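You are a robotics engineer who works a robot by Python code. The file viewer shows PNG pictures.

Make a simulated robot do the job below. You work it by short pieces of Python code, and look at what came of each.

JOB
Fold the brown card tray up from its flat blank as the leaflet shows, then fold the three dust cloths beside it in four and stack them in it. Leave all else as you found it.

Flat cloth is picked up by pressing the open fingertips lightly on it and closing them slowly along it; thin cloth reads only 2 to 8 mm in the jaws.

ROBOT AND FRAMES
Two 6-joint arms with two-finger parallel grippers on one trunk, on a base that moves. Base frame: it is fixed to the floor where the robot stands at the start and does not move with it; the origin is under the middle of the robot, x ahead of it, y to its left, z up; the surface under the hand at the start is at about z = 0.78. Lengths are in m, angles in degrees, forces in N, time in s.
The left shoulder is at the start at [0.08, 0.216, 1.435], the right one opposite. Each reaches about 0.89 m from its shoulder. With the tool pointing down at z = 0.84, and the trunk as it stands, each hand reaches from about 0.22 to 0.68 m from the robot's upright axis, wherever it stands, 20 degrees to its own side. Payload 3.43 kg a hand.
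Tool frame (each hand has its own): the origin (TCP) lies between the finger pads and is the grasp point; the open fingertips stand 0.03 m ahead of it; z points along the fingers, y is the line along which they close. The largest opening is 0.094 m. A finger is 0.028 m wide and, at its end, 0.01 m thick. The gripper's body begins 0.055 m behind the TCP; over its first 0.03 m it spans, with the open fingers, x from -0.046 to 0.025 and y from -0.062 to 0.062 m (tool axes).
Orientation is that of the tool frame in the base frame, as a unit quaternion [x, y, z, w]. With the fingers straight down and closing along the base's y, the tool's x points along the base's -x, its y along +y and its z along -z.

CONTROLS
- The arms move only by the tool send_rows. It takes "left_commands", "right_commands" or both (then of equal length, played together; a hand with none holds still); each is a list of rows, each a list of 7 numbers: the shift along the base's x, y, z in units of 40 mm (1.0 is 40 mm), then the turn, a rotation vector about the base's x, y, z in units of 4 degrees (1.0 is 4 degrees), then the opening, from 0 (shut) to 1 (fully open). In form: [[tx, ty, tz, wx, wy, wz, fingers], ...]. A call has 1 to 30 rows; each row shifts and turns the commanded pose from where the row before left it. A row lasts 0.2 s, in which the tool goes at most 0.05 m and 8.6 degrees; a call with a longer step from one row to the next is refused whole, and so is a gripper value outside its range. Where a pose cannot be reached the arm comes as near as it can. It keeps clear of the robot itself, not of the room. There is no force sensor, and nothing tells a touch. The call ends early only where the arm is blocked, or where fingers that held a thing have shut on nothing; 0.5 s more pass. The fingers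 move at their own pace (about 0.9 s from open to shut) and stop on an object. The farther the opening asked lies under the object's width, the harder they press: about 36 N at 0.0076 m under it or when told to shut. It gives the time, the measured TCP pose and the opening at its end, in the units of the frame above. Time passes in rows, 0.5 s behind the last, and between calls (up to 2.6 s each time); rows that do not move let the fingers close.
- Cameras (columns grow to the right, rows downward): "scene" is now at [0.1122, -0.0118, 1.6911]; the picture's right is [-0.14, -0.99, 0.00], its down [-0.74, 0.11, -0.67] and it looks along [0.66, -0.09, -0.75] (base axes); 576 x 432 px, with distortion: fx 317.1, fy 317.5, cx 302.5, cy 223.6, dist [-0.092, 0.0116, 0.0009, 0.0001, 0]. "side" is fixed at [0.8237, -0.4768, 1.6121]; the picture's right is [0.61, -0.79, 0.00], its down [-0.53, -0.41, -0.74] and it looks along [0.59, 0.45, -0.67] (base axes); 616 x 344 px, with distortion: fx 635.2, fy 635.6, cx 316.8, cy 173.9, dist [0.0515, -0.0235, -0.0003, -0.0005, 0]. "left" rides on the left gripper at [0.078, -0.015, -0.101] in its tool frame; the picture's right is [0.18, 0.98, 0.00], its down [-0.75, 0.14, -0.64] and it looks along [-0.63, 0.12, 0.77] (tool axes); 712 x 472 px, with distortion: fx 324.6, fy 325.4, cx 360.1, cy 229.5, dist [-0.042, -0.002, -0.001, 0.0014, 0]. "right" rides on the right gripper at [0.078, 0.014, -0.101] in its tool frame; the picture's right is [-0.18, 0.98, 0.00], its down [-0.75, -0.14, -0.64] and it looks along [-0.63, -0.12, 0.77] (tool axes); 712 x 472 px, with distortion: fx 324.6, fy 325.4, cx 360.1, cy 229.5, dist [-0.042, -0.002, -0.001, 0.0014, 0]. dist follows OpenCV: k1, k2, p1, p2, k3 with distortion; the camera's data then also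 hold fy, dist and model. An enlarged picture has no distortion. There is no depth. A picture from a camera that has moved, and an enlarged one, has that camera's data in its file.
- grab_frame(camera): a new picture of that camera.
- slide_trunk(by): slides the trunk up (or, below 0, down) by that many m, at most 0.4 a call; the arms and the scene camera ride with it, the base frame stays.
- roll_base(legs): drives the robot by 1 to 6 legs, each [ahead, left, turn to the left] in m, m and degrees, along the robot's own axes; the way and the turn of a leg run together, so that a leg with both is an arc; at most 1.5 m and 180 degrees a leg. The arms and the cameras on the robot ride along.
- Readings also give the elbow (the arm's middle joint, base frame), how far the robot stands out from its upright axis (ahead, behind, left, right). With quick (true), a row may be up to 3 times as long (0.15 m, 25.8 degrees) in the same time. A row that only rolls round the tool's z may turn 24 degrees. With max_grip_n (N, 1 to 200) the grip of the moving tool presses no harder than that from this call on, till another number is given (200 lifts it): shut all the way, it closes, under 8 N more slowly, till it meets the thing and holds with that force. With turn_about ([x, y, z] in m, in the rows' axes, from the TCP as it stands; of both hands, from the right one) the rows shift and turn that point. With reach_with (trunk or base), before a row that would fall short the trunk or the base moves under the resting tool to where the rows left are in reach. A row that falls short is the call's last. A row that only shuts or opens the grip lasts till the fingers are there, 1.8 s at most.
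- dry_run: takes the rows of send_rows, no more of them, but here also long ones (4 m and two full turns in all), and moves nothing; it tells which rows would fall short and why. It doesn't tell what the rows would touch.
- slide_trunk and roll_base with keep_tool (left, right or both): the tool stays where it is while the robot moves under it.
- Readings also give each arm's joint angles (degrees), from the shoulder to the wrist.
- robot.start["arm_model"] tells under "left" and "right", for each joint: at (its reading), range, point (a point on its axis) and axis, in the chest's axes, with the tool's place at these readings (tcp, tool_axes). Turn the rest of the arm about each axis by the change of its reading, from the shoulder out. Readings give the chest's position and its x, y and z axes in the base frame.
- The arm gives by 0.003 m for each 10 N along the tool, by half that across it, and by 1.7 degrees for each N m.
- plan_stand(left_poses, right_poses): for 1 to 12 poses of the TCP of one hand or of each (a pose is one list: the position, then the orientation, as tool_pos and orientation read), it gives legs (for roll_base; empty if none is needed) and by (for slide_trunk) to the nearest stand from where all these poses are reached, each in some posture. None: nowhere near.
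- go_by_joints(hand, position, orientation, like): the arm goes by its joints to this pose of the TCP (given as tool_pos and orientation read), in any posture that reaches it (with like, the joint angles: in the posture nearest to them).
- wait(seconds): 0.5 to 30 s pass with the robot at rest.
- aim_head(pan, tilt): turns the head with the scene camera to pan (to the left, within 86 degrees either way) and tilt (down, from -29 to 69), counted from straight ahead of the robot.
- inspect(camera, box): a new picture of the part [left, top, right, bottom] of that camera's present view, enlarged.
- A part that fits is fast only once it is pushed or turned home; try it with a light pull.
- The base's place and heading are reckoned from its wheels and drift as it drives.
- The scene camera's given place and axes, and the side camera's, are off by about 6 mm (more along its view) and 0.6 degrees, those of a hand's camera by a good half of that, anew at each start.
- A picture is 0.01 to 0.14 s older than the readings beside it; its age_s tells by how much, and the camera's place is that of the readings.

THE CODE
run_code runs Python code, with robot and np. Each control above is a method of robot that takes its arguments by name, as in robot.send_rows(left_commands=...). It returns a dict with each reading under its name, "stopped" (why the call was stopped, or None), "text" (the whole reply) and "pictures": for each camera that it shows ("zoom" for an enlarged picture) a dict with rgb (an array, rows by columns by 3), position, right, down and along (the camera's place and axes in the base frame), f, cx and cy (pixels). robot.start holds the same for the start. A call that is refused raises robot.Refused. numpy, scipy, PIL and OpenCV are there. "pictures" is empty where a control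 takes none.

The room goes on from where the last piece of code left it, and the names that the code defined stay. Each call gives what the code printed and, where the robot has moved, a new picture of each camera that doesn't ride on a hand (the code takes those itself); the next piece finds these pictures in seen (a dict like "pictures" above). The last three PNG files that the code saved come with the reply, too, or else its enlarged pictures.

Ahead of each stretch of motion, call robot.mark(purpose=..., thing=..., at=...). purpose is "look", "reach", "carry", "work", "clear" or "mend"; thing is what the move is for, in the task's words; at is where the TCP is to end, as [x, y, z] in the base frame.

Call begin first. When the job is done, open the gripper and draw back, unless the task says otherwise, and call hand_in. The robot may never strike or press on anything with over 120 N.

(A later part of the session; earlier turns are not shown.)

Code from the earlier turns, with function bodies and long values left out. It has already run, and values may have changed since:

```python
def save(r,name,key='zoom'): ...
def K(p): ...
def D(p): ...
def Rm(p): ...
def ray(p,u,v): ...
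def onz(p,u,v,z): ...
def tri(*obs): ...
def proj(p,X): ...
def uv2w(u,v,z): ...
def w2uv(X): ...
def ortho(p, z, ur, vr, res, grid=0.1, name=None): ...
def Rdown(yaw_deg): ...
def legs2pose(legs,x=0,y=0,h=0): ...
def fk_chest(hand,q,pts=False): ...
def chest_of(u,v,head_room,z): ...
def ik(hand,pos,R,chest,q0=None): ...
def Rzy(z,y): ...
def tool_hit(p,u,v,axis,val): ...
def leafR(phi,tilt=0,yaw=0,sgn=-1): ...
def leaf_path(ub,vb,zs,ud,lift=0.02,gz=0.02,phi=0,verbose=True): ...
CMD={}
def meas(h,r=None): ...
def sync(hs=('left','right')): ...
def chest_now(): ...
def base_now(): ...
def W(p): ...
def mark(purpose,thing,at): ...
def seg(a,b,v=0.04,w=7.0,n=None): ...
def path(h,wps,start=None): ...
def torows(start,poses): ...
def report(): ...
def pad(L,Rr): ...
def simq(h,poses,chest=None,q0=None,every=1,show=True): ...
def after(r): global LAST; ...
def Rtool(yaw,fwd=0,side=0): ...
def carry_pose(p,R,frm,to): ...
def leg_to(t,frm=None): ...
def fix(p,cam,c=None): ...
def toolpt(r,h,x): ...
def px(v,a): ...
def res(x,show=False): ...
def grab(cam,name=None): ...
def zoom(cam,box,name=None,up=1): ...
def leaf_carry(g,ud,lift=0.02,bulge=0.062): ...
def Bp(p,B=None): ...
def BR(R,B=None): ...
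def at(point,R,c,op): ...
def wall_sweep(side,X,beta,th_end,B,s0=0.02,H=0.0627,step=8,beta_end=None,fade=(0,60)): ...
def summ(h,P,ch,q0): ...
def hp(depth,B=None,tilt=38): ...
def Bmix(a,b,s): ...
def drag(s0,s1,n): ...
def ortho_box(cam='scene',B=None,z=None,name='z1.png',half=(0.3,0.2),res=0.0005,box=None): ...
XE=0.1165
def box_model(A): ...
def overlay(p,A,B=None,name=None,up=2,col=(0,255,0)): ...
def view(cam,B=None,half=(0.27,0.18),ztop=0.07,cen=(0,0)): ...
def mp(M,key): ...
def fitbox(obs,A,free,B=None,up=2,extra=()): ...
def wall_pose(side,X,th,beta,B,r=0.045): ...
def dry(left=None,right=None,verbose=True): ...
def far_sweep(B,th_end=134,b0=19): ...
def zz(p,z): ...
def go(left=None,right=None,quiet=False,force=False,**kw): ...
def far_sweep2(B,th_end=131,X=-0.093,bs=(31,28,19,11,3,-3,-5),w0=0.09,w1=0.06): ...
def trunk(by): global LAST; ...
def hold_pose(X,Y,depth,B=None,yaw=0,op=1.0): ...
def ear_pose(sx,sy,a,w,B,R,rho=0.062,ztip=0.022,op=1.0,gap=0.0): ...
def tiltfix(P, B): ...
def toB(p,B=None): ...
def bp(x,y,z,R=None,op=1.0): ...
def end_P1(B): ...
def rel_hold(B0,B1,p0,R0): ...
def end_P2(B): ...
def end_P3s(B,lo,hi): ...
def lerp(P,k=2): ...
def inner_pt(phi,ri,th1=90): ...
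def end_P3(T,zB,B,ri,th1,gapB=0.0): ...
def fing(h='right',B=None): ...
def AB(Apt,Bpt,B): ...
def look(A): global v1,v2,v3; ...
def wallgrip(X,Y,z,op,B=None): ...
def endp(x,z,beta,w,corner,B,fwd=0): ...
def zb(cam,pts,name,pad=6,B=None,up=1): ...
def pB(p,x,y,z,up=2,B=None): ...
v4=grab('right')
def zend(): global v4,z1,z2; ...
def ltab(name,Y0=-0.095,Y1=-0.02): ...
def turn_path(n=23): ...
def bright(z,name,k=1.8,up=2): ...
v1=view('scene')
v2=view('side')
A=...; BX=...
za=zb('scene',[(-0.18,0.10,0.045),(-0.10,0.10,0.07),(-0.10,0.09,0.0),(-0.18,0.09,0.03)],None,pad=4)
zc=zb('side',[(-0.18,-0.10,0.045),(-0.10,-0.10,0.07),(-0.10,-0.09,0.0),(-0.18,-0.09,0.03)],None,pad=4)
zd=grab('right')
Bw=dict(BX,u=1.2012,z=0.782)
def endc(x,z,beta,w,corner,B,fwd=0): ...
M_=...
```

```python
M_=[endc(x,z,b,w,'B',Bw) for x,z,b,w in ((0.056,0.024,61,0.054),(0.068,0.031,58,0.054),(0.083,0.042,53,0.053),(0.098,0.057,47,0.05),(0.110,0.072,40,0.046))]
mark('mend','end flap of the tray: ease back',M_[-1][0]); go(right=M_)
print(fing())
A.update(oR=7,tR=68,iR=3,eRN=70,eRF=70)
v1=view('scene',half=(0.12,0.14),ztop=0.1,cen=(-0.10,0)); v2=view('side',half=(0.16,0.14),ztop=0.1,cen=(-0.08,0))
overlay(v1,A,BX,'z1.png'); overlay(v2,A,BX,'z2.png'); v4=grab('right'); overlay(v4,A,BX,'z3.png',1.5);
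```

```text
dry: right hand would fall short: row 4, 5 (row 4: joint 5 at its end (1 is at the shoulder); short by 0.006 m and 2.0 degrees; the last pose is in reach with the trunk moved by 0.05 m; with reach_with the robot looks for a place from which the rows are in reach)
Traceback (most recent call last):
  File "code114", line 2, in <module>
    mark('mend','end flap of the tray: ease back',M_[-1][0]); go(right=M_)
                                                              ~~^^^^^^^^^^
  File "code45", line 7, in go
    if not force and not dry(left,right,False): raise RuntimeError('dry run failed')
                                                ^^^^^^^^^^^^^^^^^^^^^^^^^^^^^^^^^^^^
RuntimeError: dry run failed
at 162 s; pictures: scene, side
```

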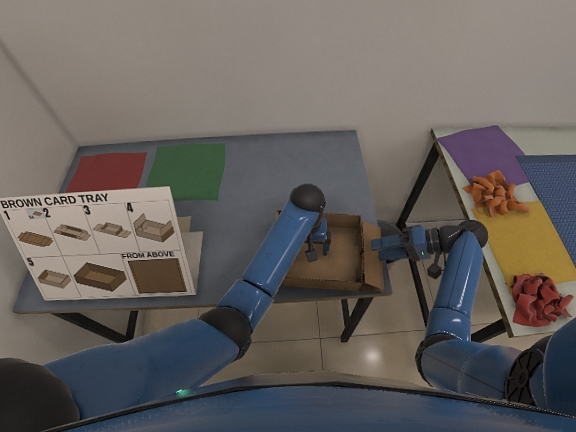

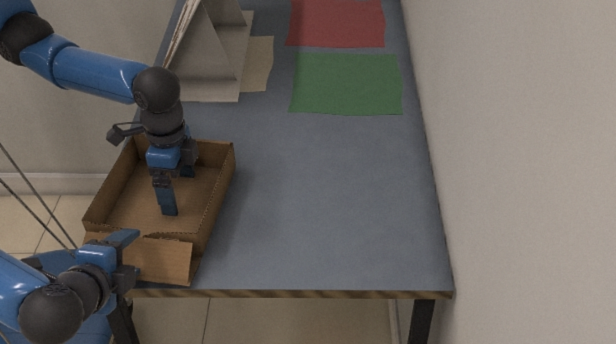

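```python
M_=[endc(x,z,b,w,'B',Bw,f) for x,z,b,w,f in ((0.056,0.024,61,0.054,0),(0.068,0.031,58,0.054,2),(0.083,0.042,53,0.053,6),(0.098,0.057,47,0.05,10),(0.110,0.072,40,0.046,13))]
summ('right',M_,chest_now(),None)
mark('mend','end flap of the tray: ease back',M_[-1][0]); go(right=M_)
print(fing())
A.update(oR=7,tR=68,iR=3,eRN=70,eRF=70)
v1=view('scene',half=(0.12,0.14),ztop=0.1,cen=(-0.10,0)); v2=view('side',half=(0.16,0.14),ztop=0.1,cen=(-0.08,0))
overlay(v1,A,BX,'z1.png'); overlay(v2,A,BX,'z2.png'); v4=grab('right'); overlay(v4,A,BX,'z3.png',1.5);
```

```text
j1 30.0 33.0 j4 80.0 107.0 j5 44.0 59.0 j6 -110.0 -108.0 j7 -11.0 -5.0 maxerr 0.0
left [ 1.2249 -0.608   0.8127] err mm [ 1.1 -0.2 12. ] deg 0.3 w 0.0929 q [-31.2, 22.1, 0.0, 76.1, -0.1, -98.1, 24.0]
right [ 0.9768 -0.5534  0.892 ] err mm [0.2 1.4 0.8] deg 0.4 w 0.0455 q [32.3, 2.2, 0.0, 107.9, 44.5, -108.1, -5.1]
t 163.1 chest z 1.3299 stopped None
{'Ao': (0.0673, 0.1088), 'Ap': (0.0749, 0.1024), 'B': (0.1097, 0.073)}
at 163 s; pictures: scene, side, z1.png, z2.png, z3.png
```

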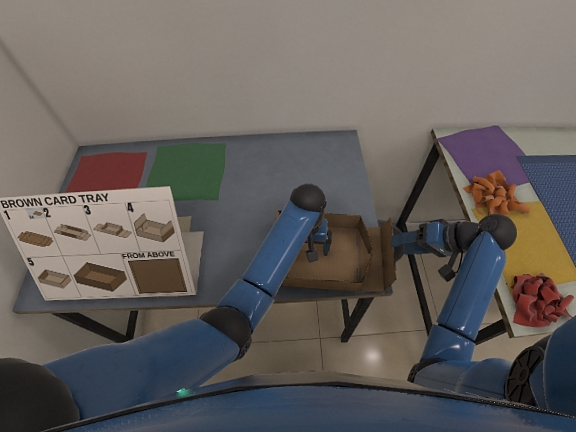

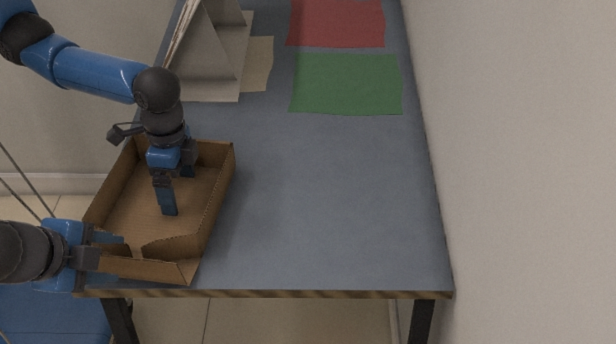

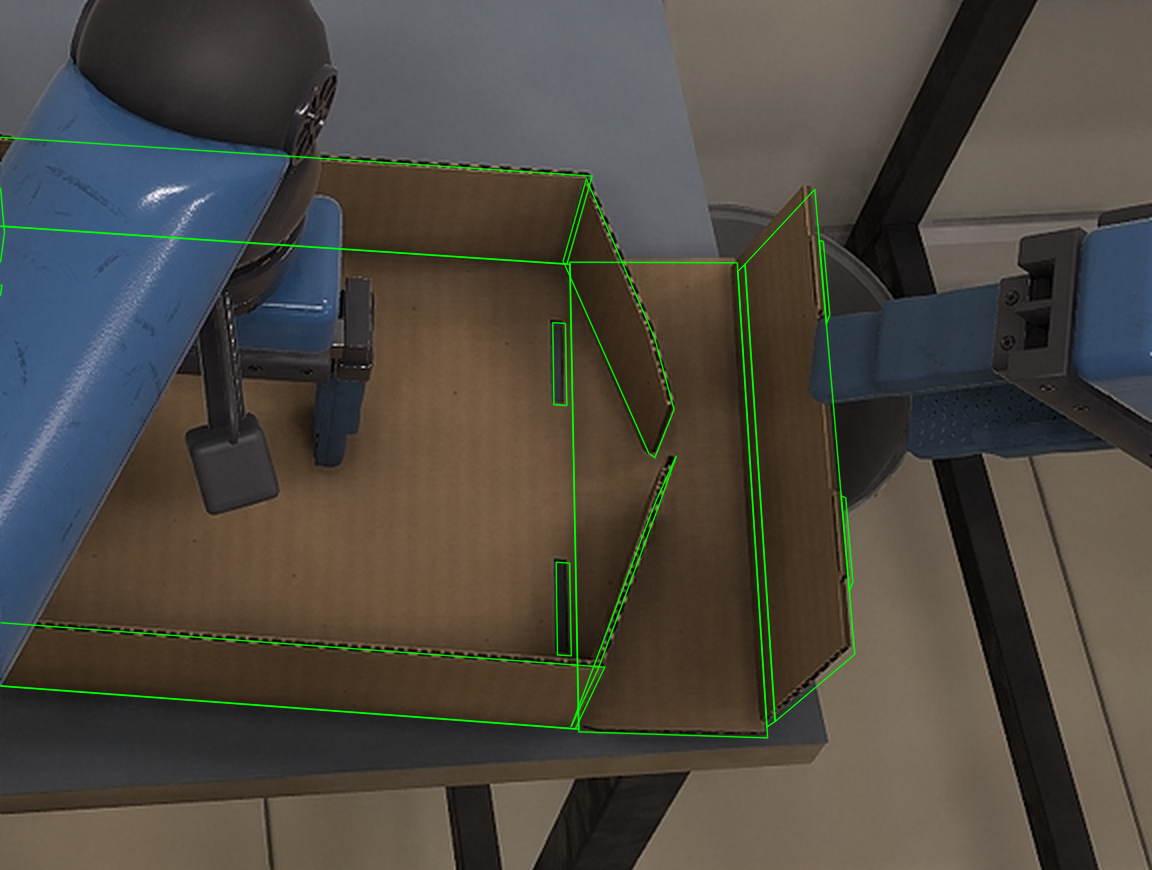

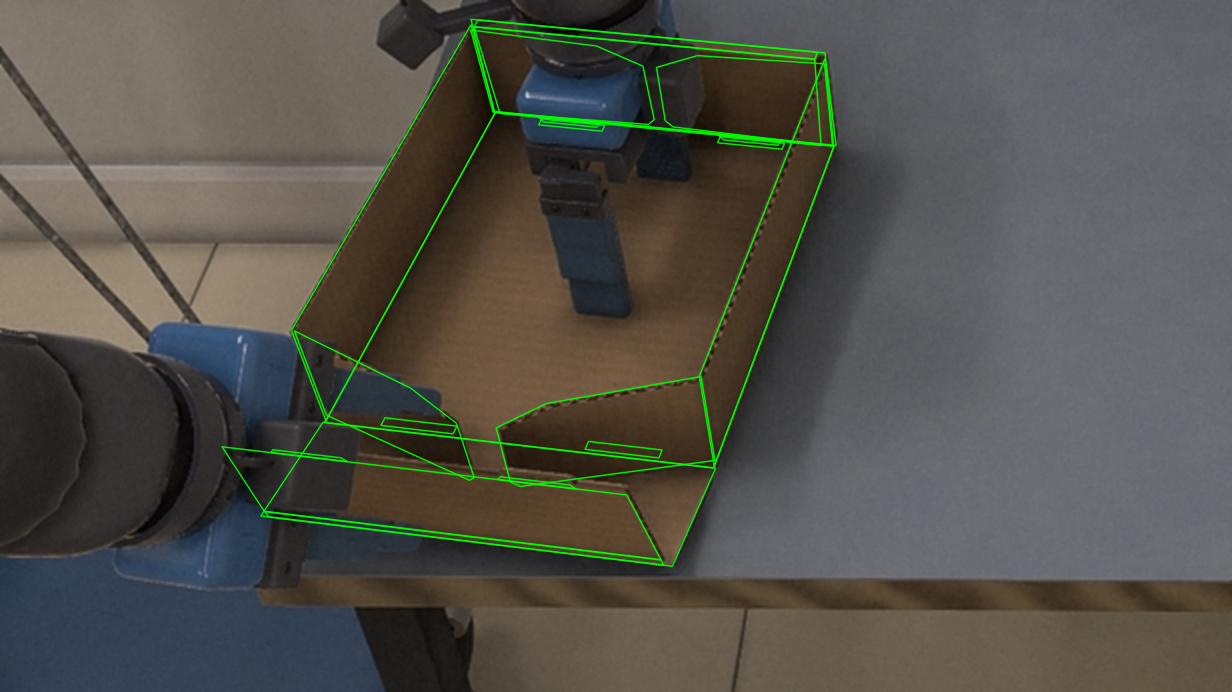

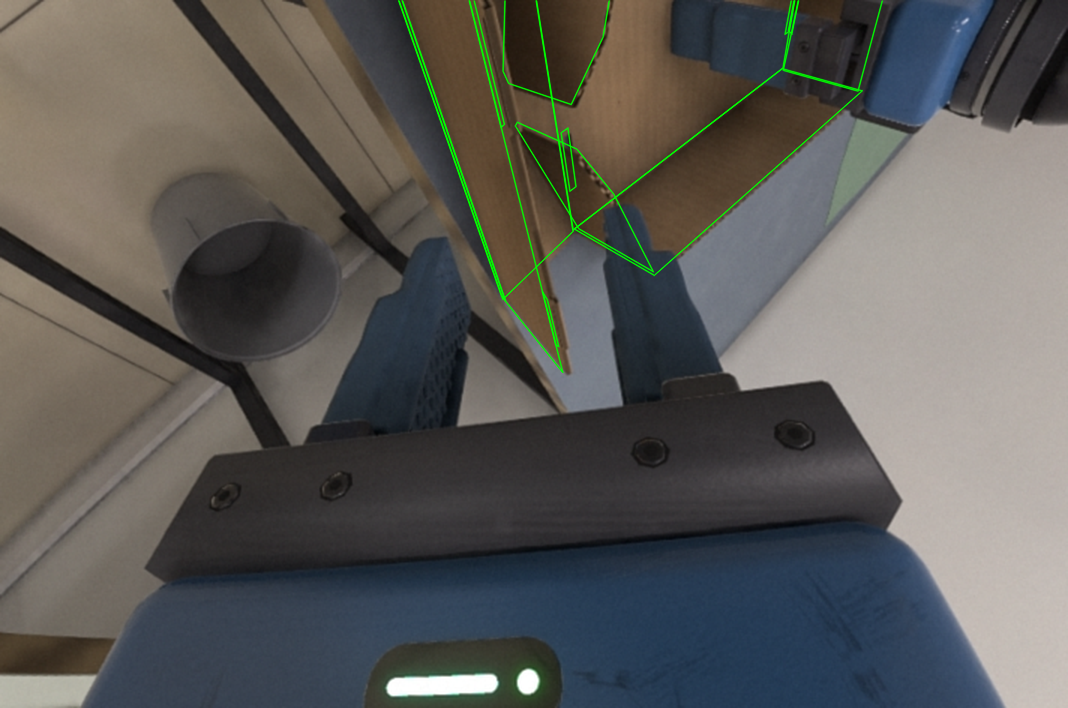

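```python
BX,A=fitbox([(v1,('oR',3),(735,259)),(v1,('oR',2),(766,733)),(v1,('iR',3),(806,187)),(v1,('iR',2),(849,647)),(v1,('wF',3),(589,174)),(v1,('slot-1-1','b'),(558,321)),(v1,('slot-11','a'),(562,561)),
  (v2,('oR',3),(672,563)),(v2,('iR',3),(628,485)),(v2,('oL',3),(825,53))],A,['u','v','yaw','oR','tR'])
Bw=dict(BX,z=0.782)
dr=lambda a: np.array([np.cos(np.radians(a)),np.sin(np.radians(a))])
def apex(th): return np.array([0,-0.0011])+0.0655*dr(th)
def pinchpose(th,T,w,B,f=13,r=0.026):
    q=apex(th)+r*dr(T); return endp(q[0],q[1],90-T,w,'M',B,f)
th0=A['oR']
PRp=[endp(x,z,b,w,'M',Bw,13) for x,z,b,w in ((0.084,0.071,34,0.044),(0.077,0.052,28,0.042),(0.075,0.036,25,0.036))]+[pinchpose(th0,64,0.02,Bw),pinchpose(th0,62,0.0,Bw),pinchpose(th0,62,0.0,Bw)]
def lh(X,zt_,op=1.0,side=0,Y=0.0): return (zz(Bp([X,Y,0],Bw),0.8127+zt_),BR(Rtool(0,0,side),Bw),op)
PL=[lh(0.024,0.004,Y=-0.012),lh(0.012,0.035,Y=-0.009),lh(-0.02,0.058,Y=-0.005),lh(-0.06,0.064,Y=-0.002),lh(-0.095,0.064),lh(-0.109,0.060),lh(-0.110,0.042),lh(-0.109,0.026),lh(-0.095,0.022),lh(-0.075,0.016),lh(-0.057,0.010),lh(-0.047,0.002),lh(-0.047,-0.009)]
UP=[pinchpose(t,T,0.0,Bw,f) for t,T,f in ((16,63,13),(25,65,13),(34,68,13),(43,71,13),(52,75,13),(60,78,13),(66,80,13))]
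summ('right',PRp+UP+[pinchpose(88,90,0,Bw)],chest_now(),None); summ('left',PL,chest_now(),None)
print(toB(CMD['left'][0],Bw), np.array([np.linalg.norm(a[0]-b[0]) for a,b in zip([CMD['left']]+PL[:-1],PL)]).round(3))
```

```text
{'u': 1.2015, 'v': -0.5932, 'yaw': -7.849, 'oR': 8.4295, 'tR': 68.6201} res mm [ 0.3  0.   0.3  0.5  0.5 -1.1 -0.6  0.8  0.5  0.2 -0.2  0.2 -0.2  0.
  0.5 -0.3  0.4  0.4 -0.1 -0.6]
  j1 -7.0 28.0 j4 107.0 119.0 j5 -3.0 38.0 j6 -108.0 -98.0 j7 -7.0 13.0 maxerr 0.0
  j1 -45.0 -31.0 j4 62.0 81.0 j5 0.0 0.0 j6 -107.0 -94.0 j7 24.0 37.0 maxerr 0.0
[ 0.0241 -0.0115  0.0187] [0.016 0.033 0.04  0.041 0.035 0.015 0.018 0.016 0.015 0.021 0.019 0.013
 0.011]
at 163 s; pictures: none, as the robot has not moved
```

```python
mark('mend','end flap of the tray: pinch its inner wall',PRp[-1][0]); go(right=PRp,max_grip_n=10)
assert 0.003<meas('right')[2]<0.012
mark('mend','ears of the tray: hold them in',PL[-1][0]); go(left=PL)
A.update(oR=8.4,tR=52,iR=2,eRN=105,eRF=105)
def look2(A):
    global v1,v2,v4
    v1=view('scene',half=(0.12,0.14),ztop=0.1,cen=(-0.10,0)); v2=view('side',half=(0.16,0.14),ztop=0.1,cen=(-0.08,0))
    overlay(v1,A,BX,'z1.png'); overlay(v2,A,BX,'z2.png'); v4=grab('right'); overlay(v4,A,BX,'z3.png',1.5)
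look2(A)
```

```text
left [ 1.2249 -0.608   0.8127] err mm [ 1.1 -0.2 12. ] deg 0.3 w 0.0929 q [-31.2, 22.1, 0.0, 76.1, -0.1, -98.1, 24.0]
right [ 0.9969 -0.5572  0.8402] err mm [-0.2  1.   0.9] deg 0.4 w 0.0274 q [23.8, -1.6, 0.0, 107.0, 30.6, -98.2, -7.2]
t 164.8 chest z 1.3299 stopped None
Traceback (most recent call last):
  File "code117", line 2, in <module>
    assert 0.003<meas('right')[2]<0.012
           ^^^^^^^^^^^^^^^^^^^^^^^^^^^^
AssertionError
at 165 s; pictures: scene, side
```

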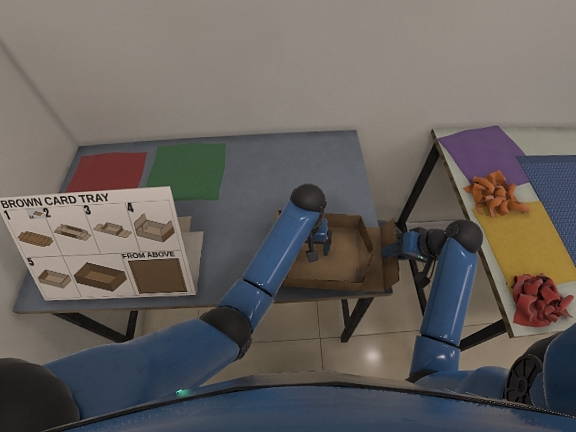

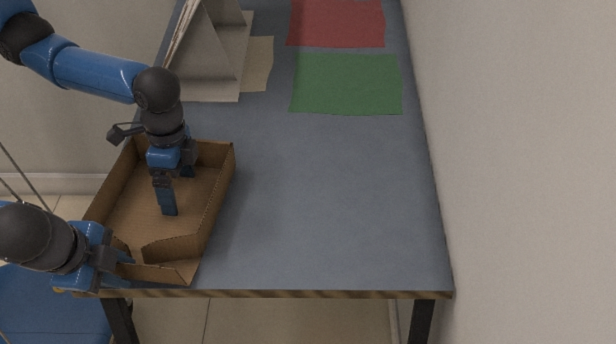

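```python
A.update(oR=8.4,tR=52,iR=2)
def look2(A):
    global v1,v2,v4
    v1=view('scene',half=(0.12,0.14),ztop=0.1,cen=(-0.10,0)); v2=view('side',half=(0.16,0.14),ztop=0.1,cen=(-0.08,0))
    overlay(v1,A,BX,'z1.png'); overlay(v2,A,BX,'z2.png'); v4=grab('right'); overlay(v4,A,BX,'z3.png',1.5)
look2(A)
rr=robot.grab_frame(camera='right'); print({k:v for k,v in rr.items() if 'grip' in k or k=='t'}); print(rr['text'][:400])
```

```text
{}
taken
at 166 s; pictures: z1.png, z2.png, z3.png
```

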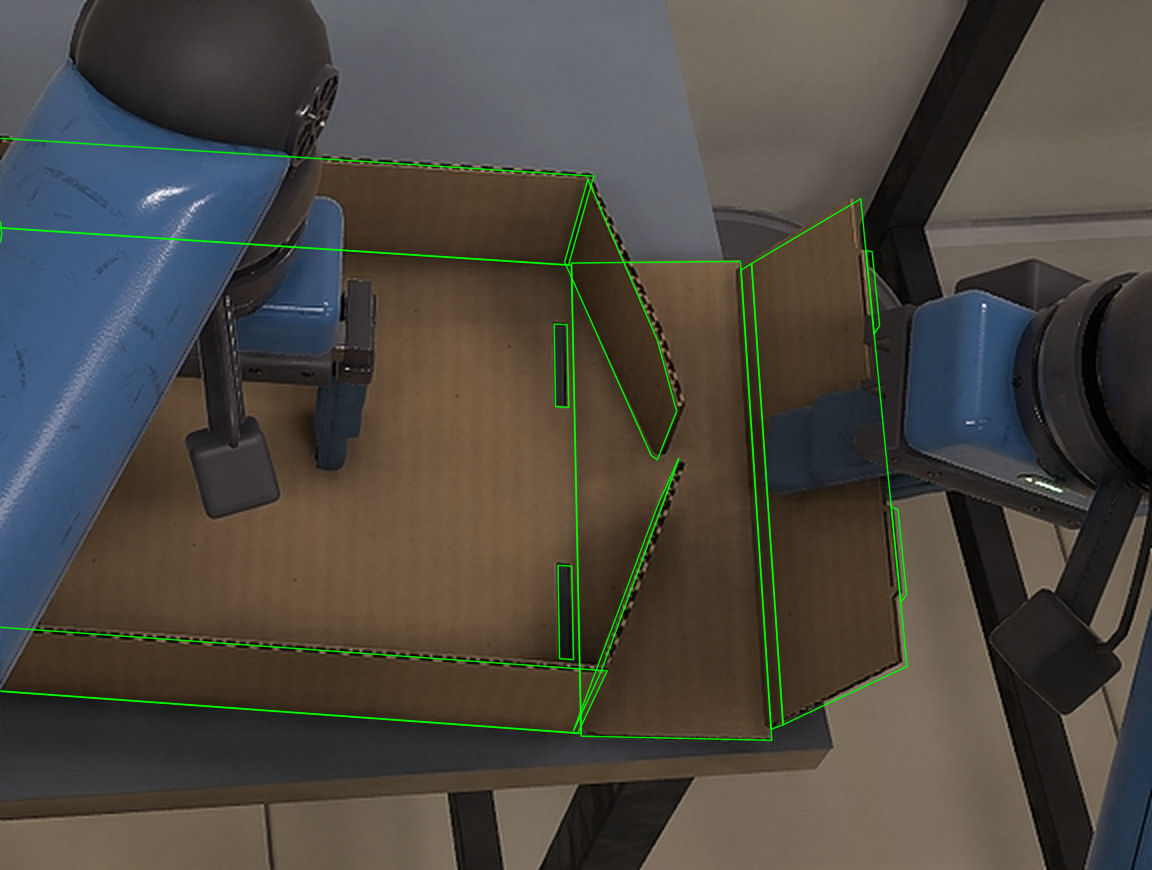

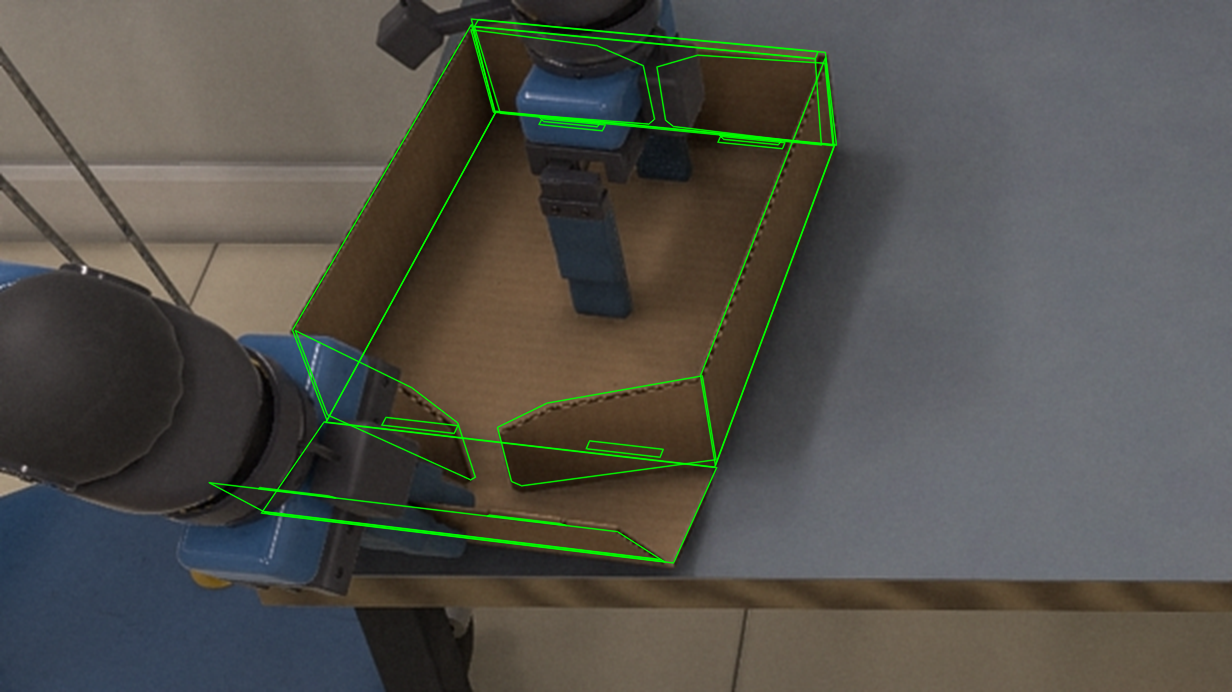

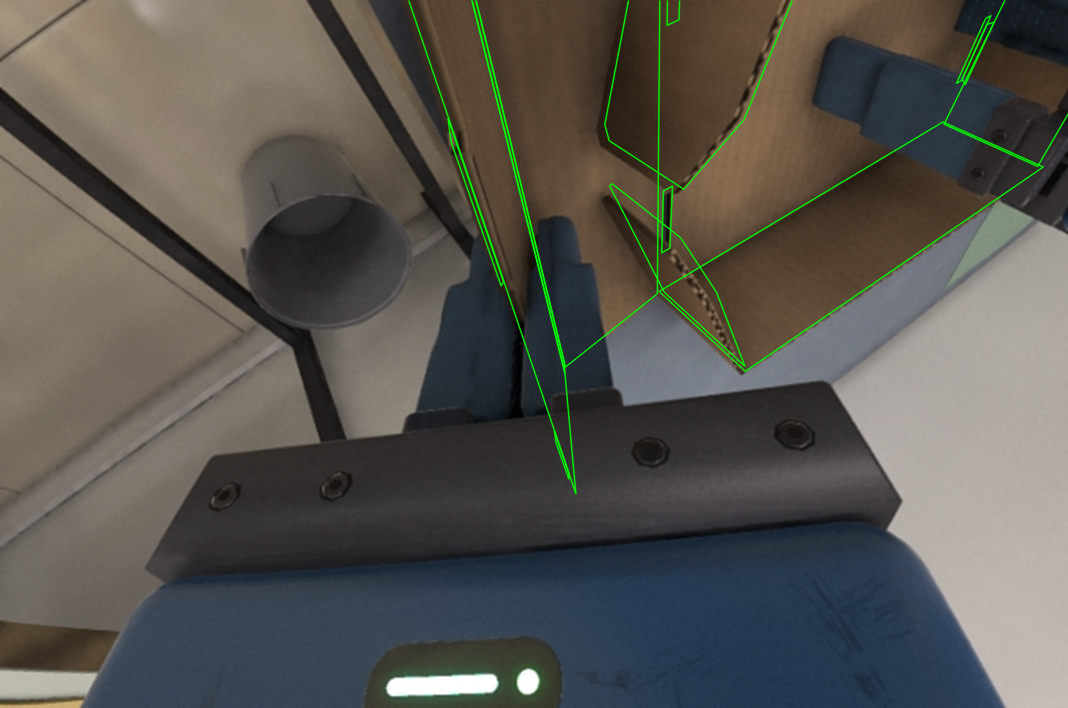

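```python
mark('mend','ears of the tray: hold them in',PL[-1][0]); go(left=PL)
A.update(eRN=105,eRF=105)
look2(A)
```

```text
left [ 1.1539 -0.5859  0.8127] err mm [-1.   0.8  9. ] deg 0.1 w 0.0936 q [-39.2, 26.3, 0.0, 69.6, 0.0, -95.8, 32.0]
right [ 0.9962 -0.5582  0.8394] err mm [-1.  -0.   0.1] deg 0.4 w 0.0067 q [23.8, -1.6, 0.0, 106.9, 30.6, -98.1, -7.1]
t 169.2 chest z 1.3302 stopped None
at 169 s; pictures: scene, side, z1.png, z2.png, z3.png
```

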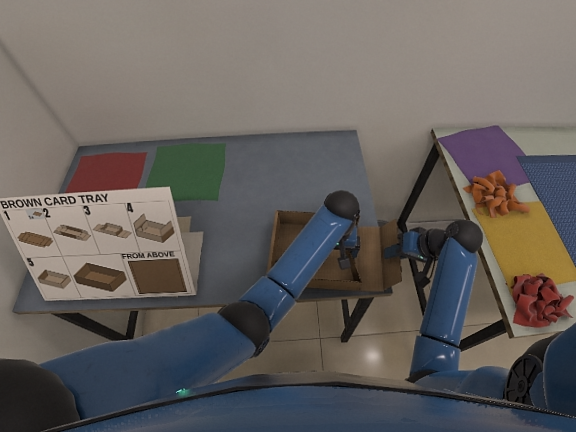

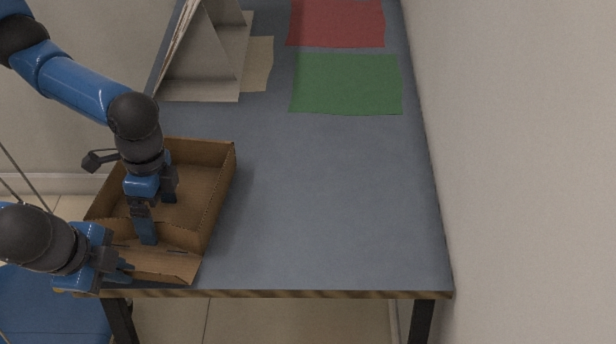

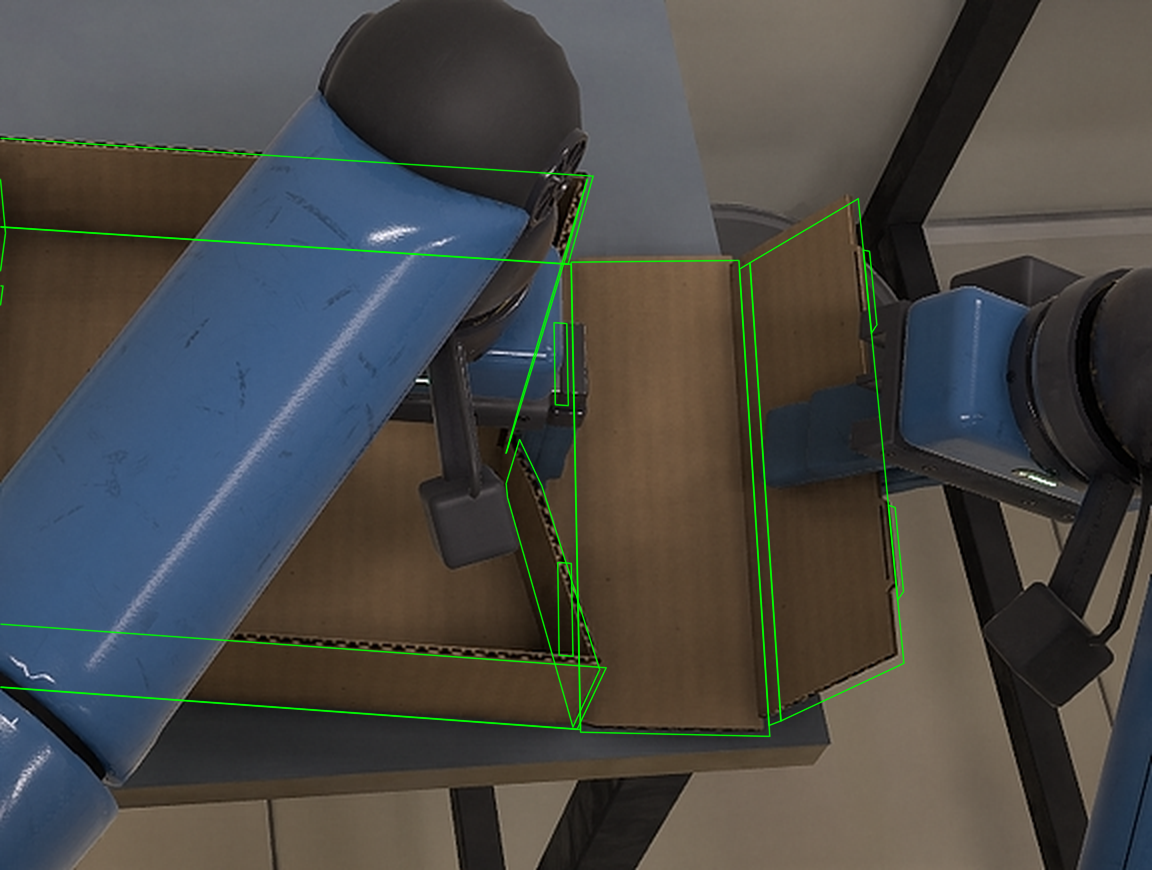

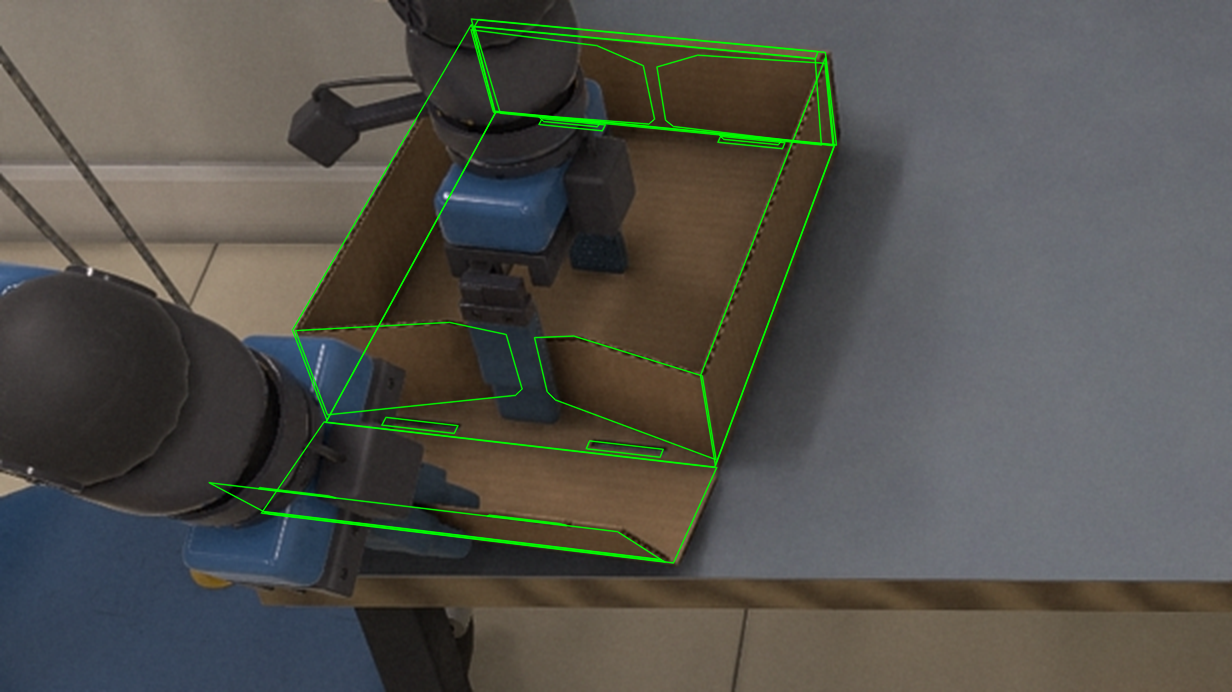

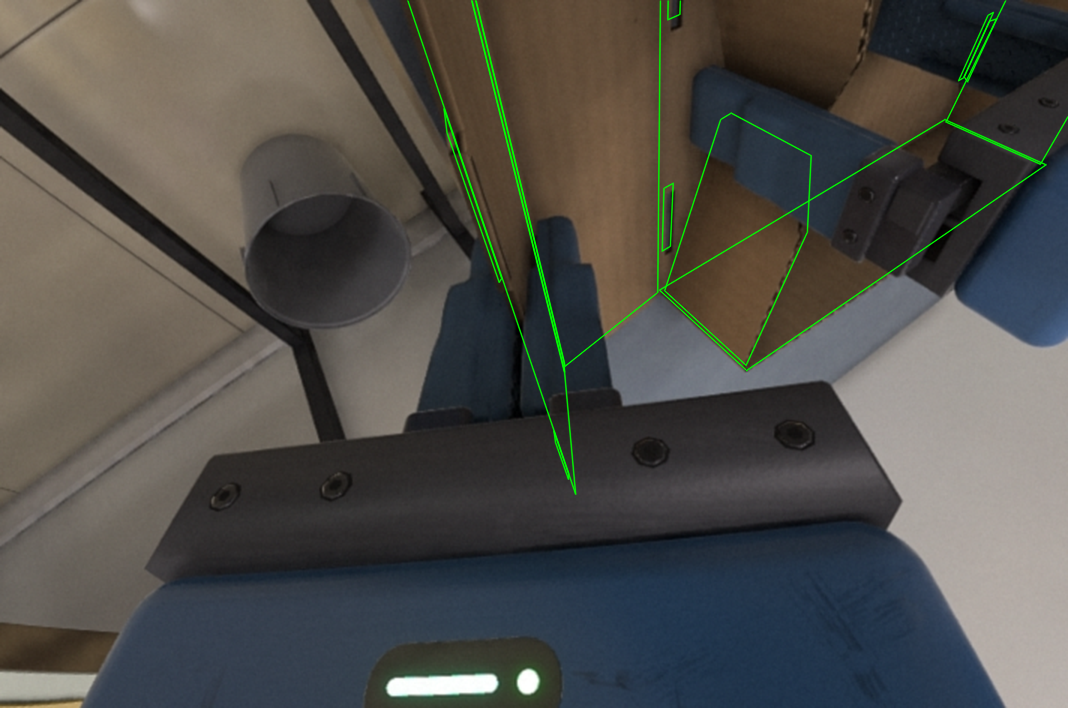

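```python
mark('work','end wall of the tray, fold up',UP[-1][0]); go(right=UP)
A.update(oR=66,tR=12,iR=2)
look2(A)
```

```text
left [ 1.154  -0.5861  0.8127] err mm [-1.   0.7  9. ] deg 0.1 w 0.0936 q [-39.2, 26.3, 0.0, 69.5, 0.1, -95.9, 32.0]
right [ 1.0498 -0.5653  0.8934] err mm [-1.4  0.3 -1.7] deg 0.5 w 0.007 q [4.3, -0.5, 0.0, 119.7, 8.9, -105.2, 7.5]
t 171.0 chest z 1.3299 stopped None
at 171 s; pictures: scene, side, z1.png, z2.png, z3.png
```

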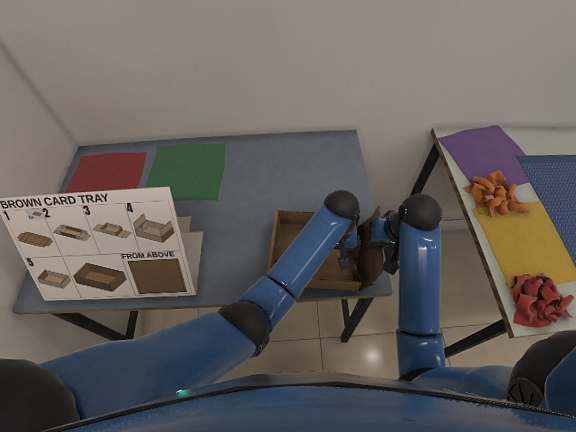

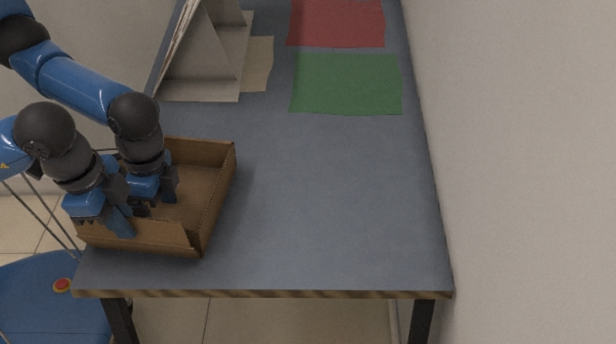

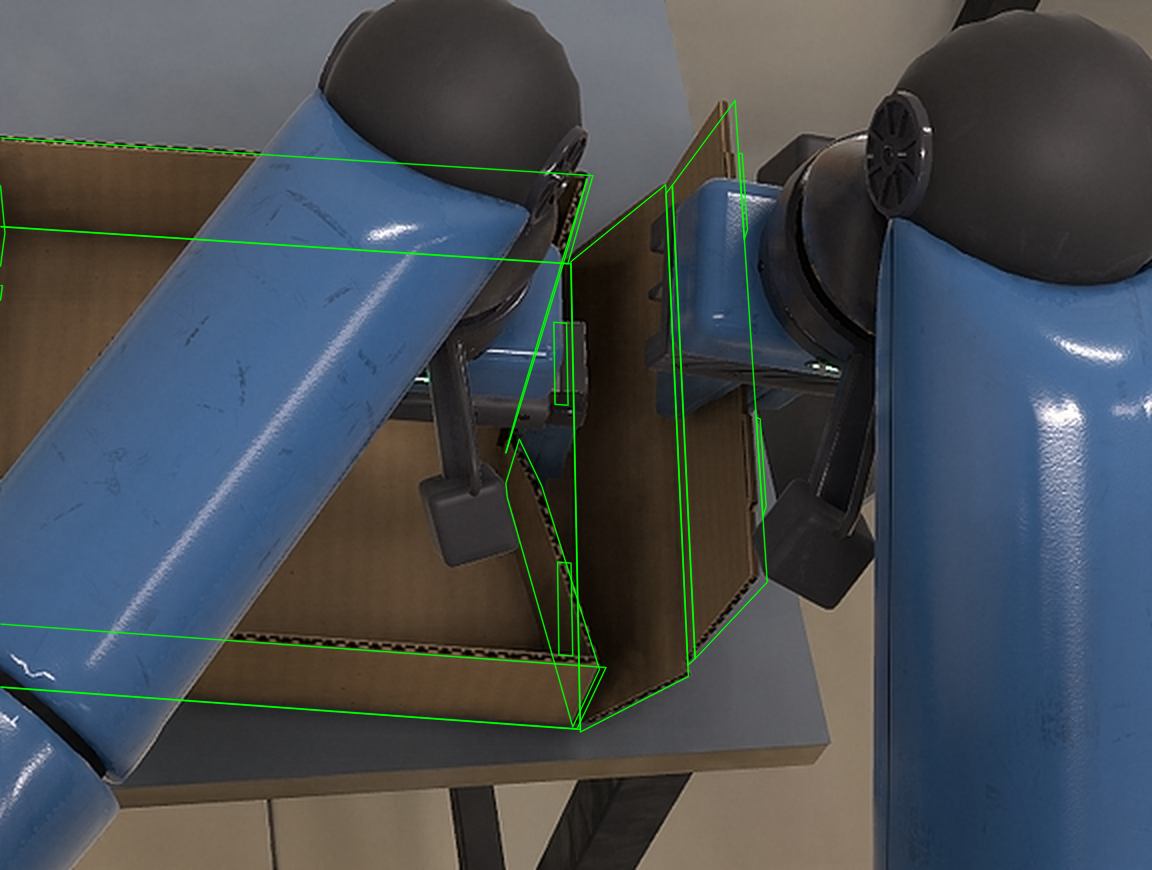

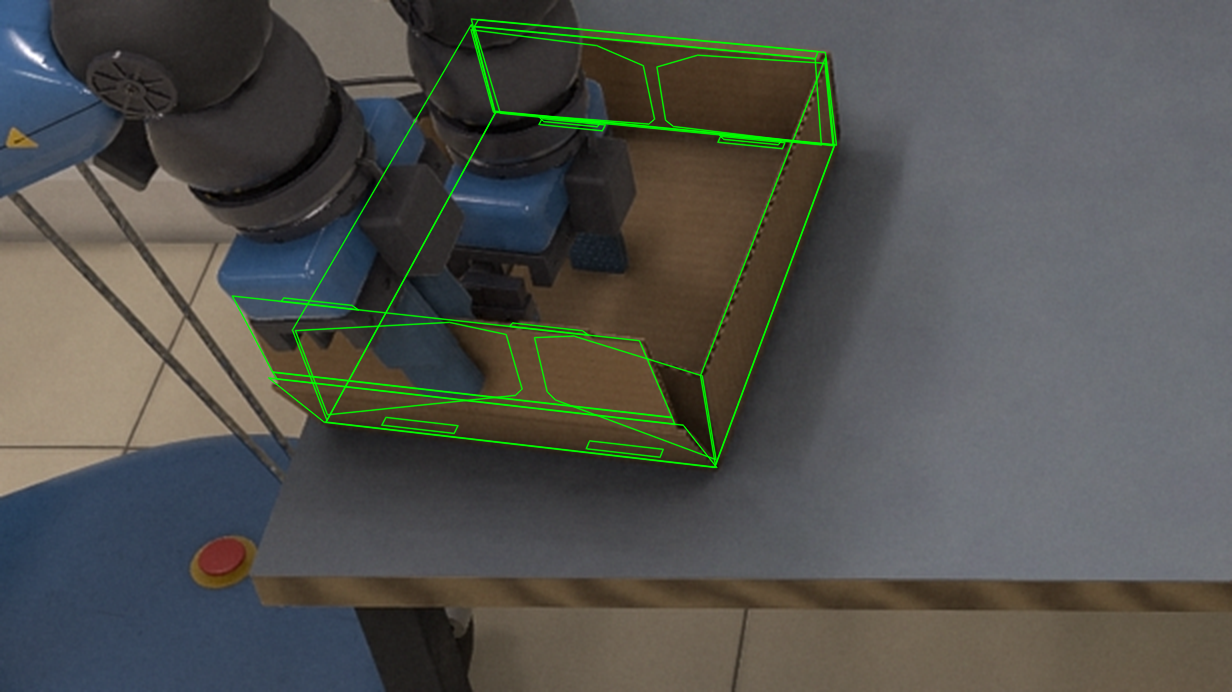

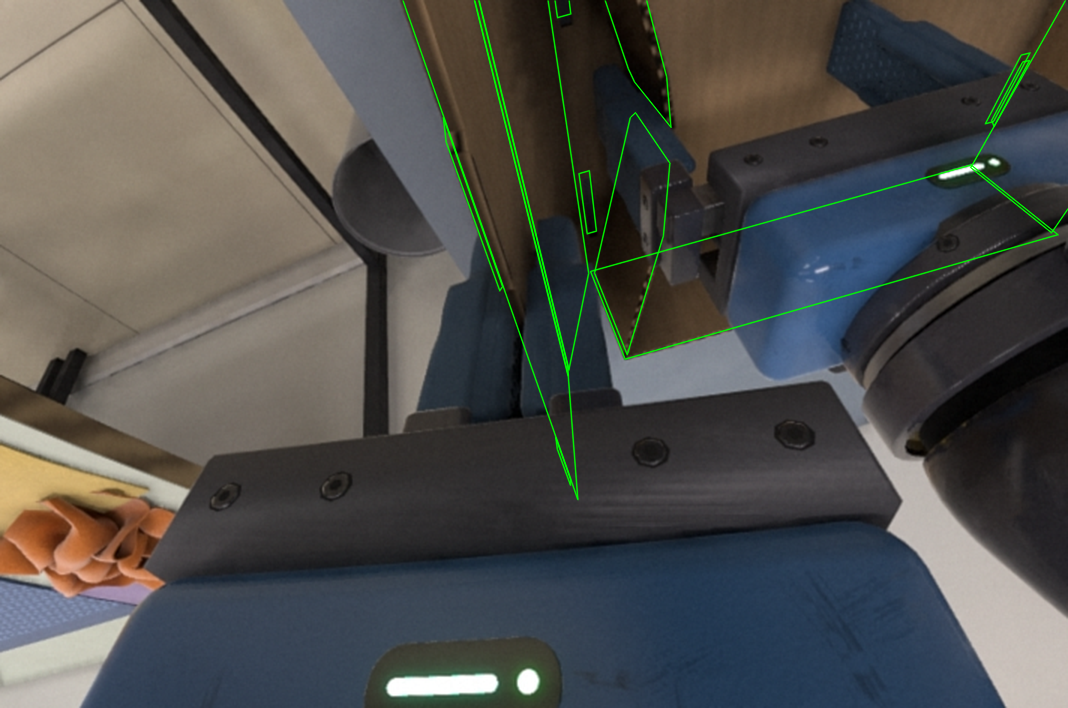

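```python
PL2=[lh(-0.047,0.0015),lh(-0.032,0.002),lh(-0.005,0.002,Y=-0.001),lh(0.022,0.002,Y=-0.004),lh(0.033,0.0015,Y=-0.006),lh(0.034,-0.011,Y=-0.006)]
p66=pinchpose(66,80,0,Bw,13,0.0238)
PR2=[p66]*6+[pinchpose(t,T,0,Bw,13,0.0245) for t,T in ((74,84),(82,88),(88,90))]
mark('work','end wall of the tray, fold up',PR2[-1][0]); go(PL2,PR2)
A.update(oR=88,tR=1,iR=1,eRN=90,eRF=90)
look2(A)
```

```text
left [ 1.2287 -0.6031  0.8138] err mm [-5.7  0.7 12.1] deg 0.9 w 0.0929 q [-30.7, 20.7, 0.0, 78.5, 0.6, -98.9, 23.0]
right [ 1.0841 -0.5696  0.8948] err mm [-0.7  0.6 -5.3] deg 0.6 w 0.007 q [-7.2, 1.2, 0.0, 118.6, -3.0, -106.9, 13.4]
t 173.2 chest z 1.3299 stopped None
at 173 s; pictures: scene, side, z1.png, z2.png, z3.png
```

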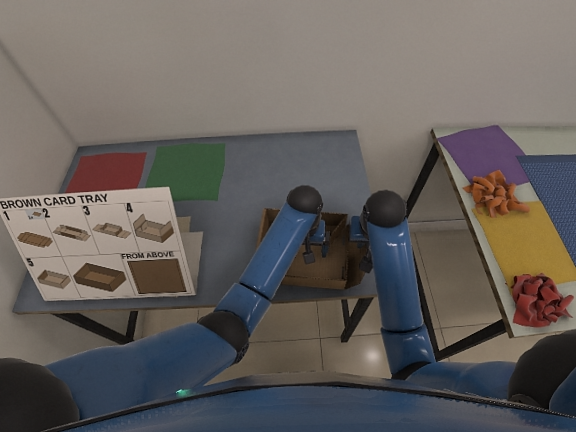

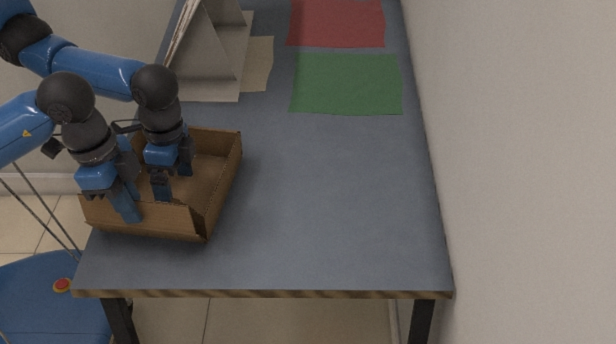

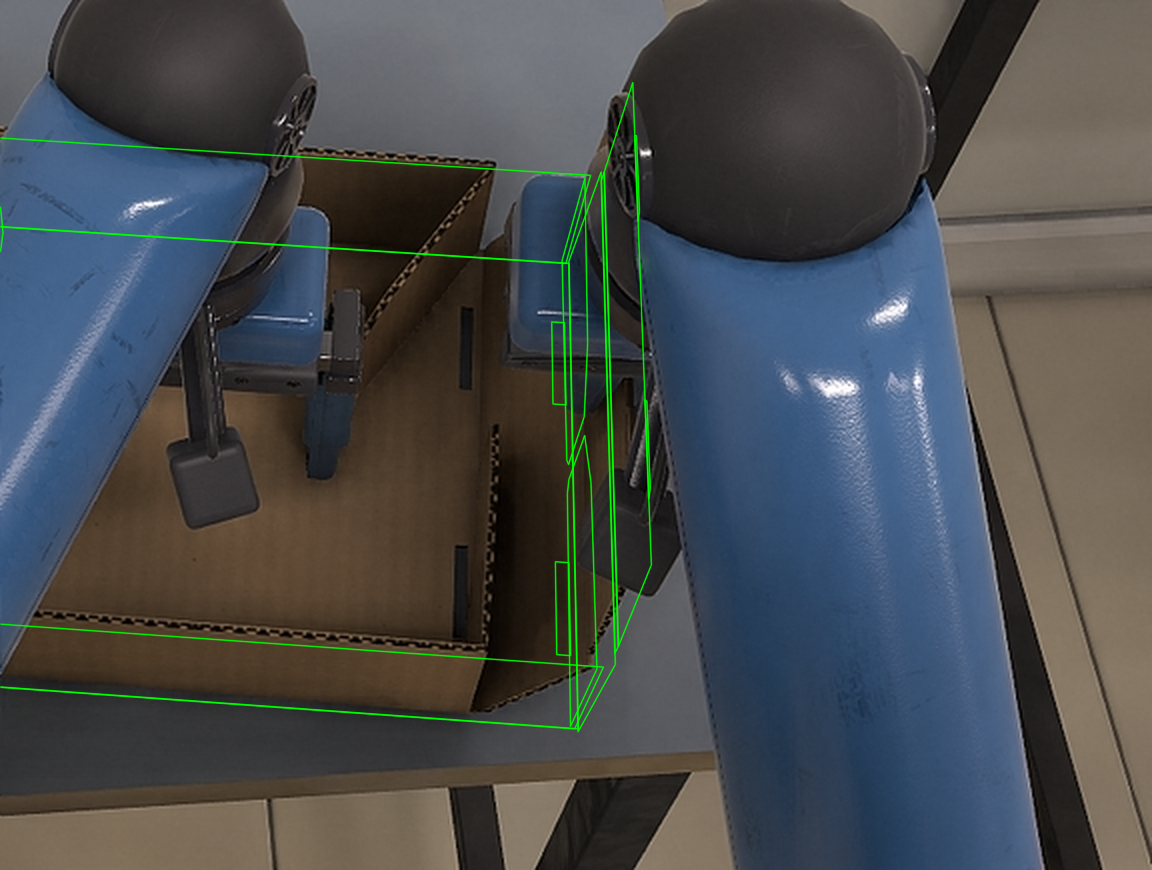

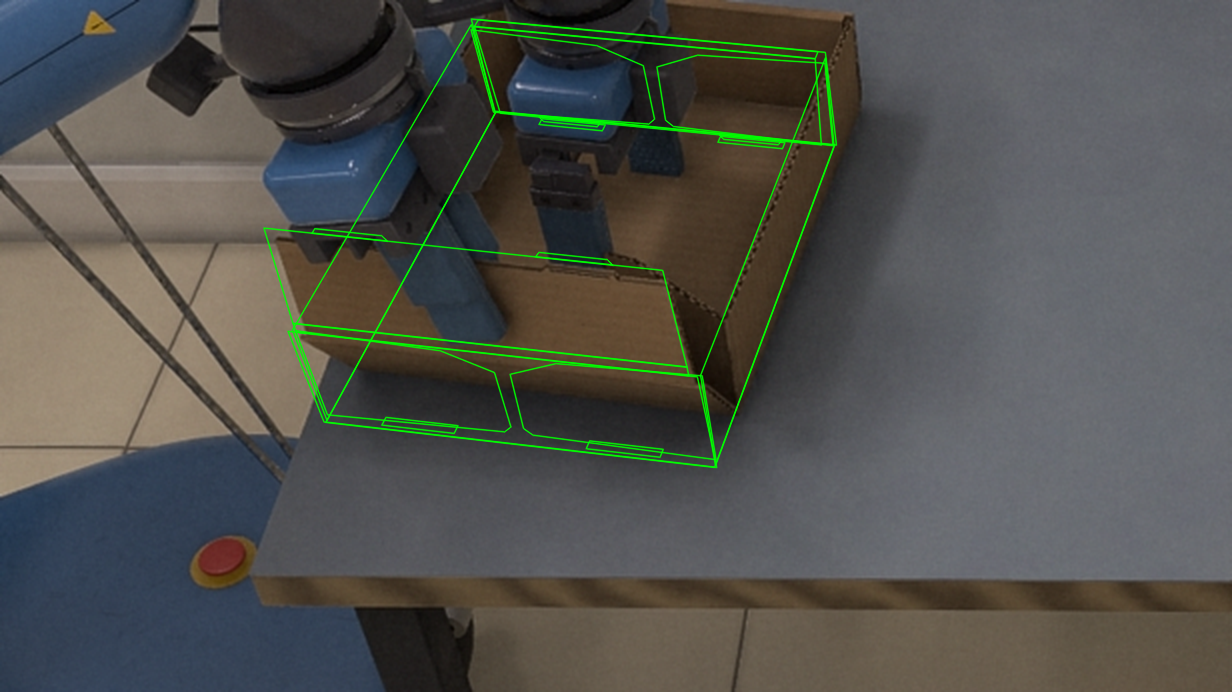

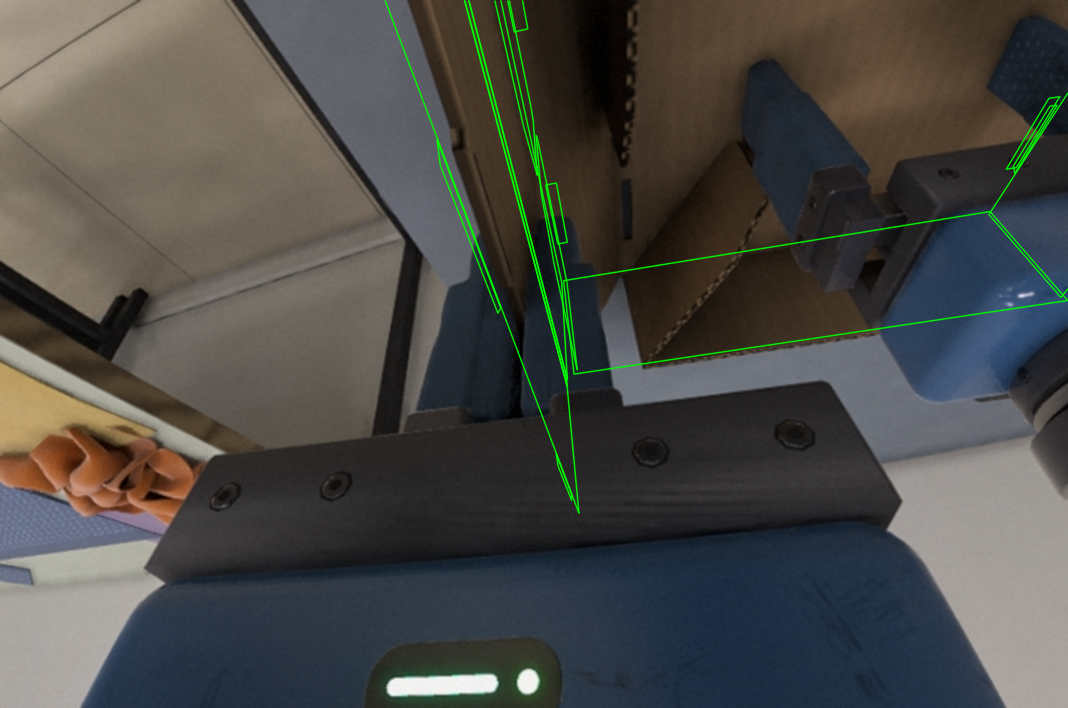

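```python
BX.update(u=1.237,v=-0.598); A.update(oR=56,tR=32,iR=2,eRN=88,eRF=132)
BX,A=fitbox([(v1,('wF',3),(494,162)),(v1,('wN',3),(487,648)),(v1,('slot-1-1','b'),(466,308)),(v1,('slot-1-1','a'),(465,389)),(v1,('slot-11','a'),(461,546)),(v1,('oR',2),(590,668)),
  (v2,('oL',3),(853,15)),(v2,('floor',0),(737,410)),(v2,('oR',3),(701,378))],A,['u','v','yaw','z','oR'])
look2(A)
print('left',toB(meas('left')[0]),'right',toB(meas('right')[0]))
```

```text
{'u': 1.2375, 'v': -0.6025, 'yaw': -8.9844, 'z': 0.7825, 'oR': 59.6596} res mm [ 1.4  0.  -0.1  0.9  0.7  0.5  0.2  0.7 -0.1  0.6 -1.1 -0.6 -0.3 -2.7
  0.6  0.1  1.6  1.3]
left [-0.0086 -0.0019  0.0313] right [-0.1566  0.0085  0.1123]
at 173 s; pictures: z1.png, z2.png, z3.png
```

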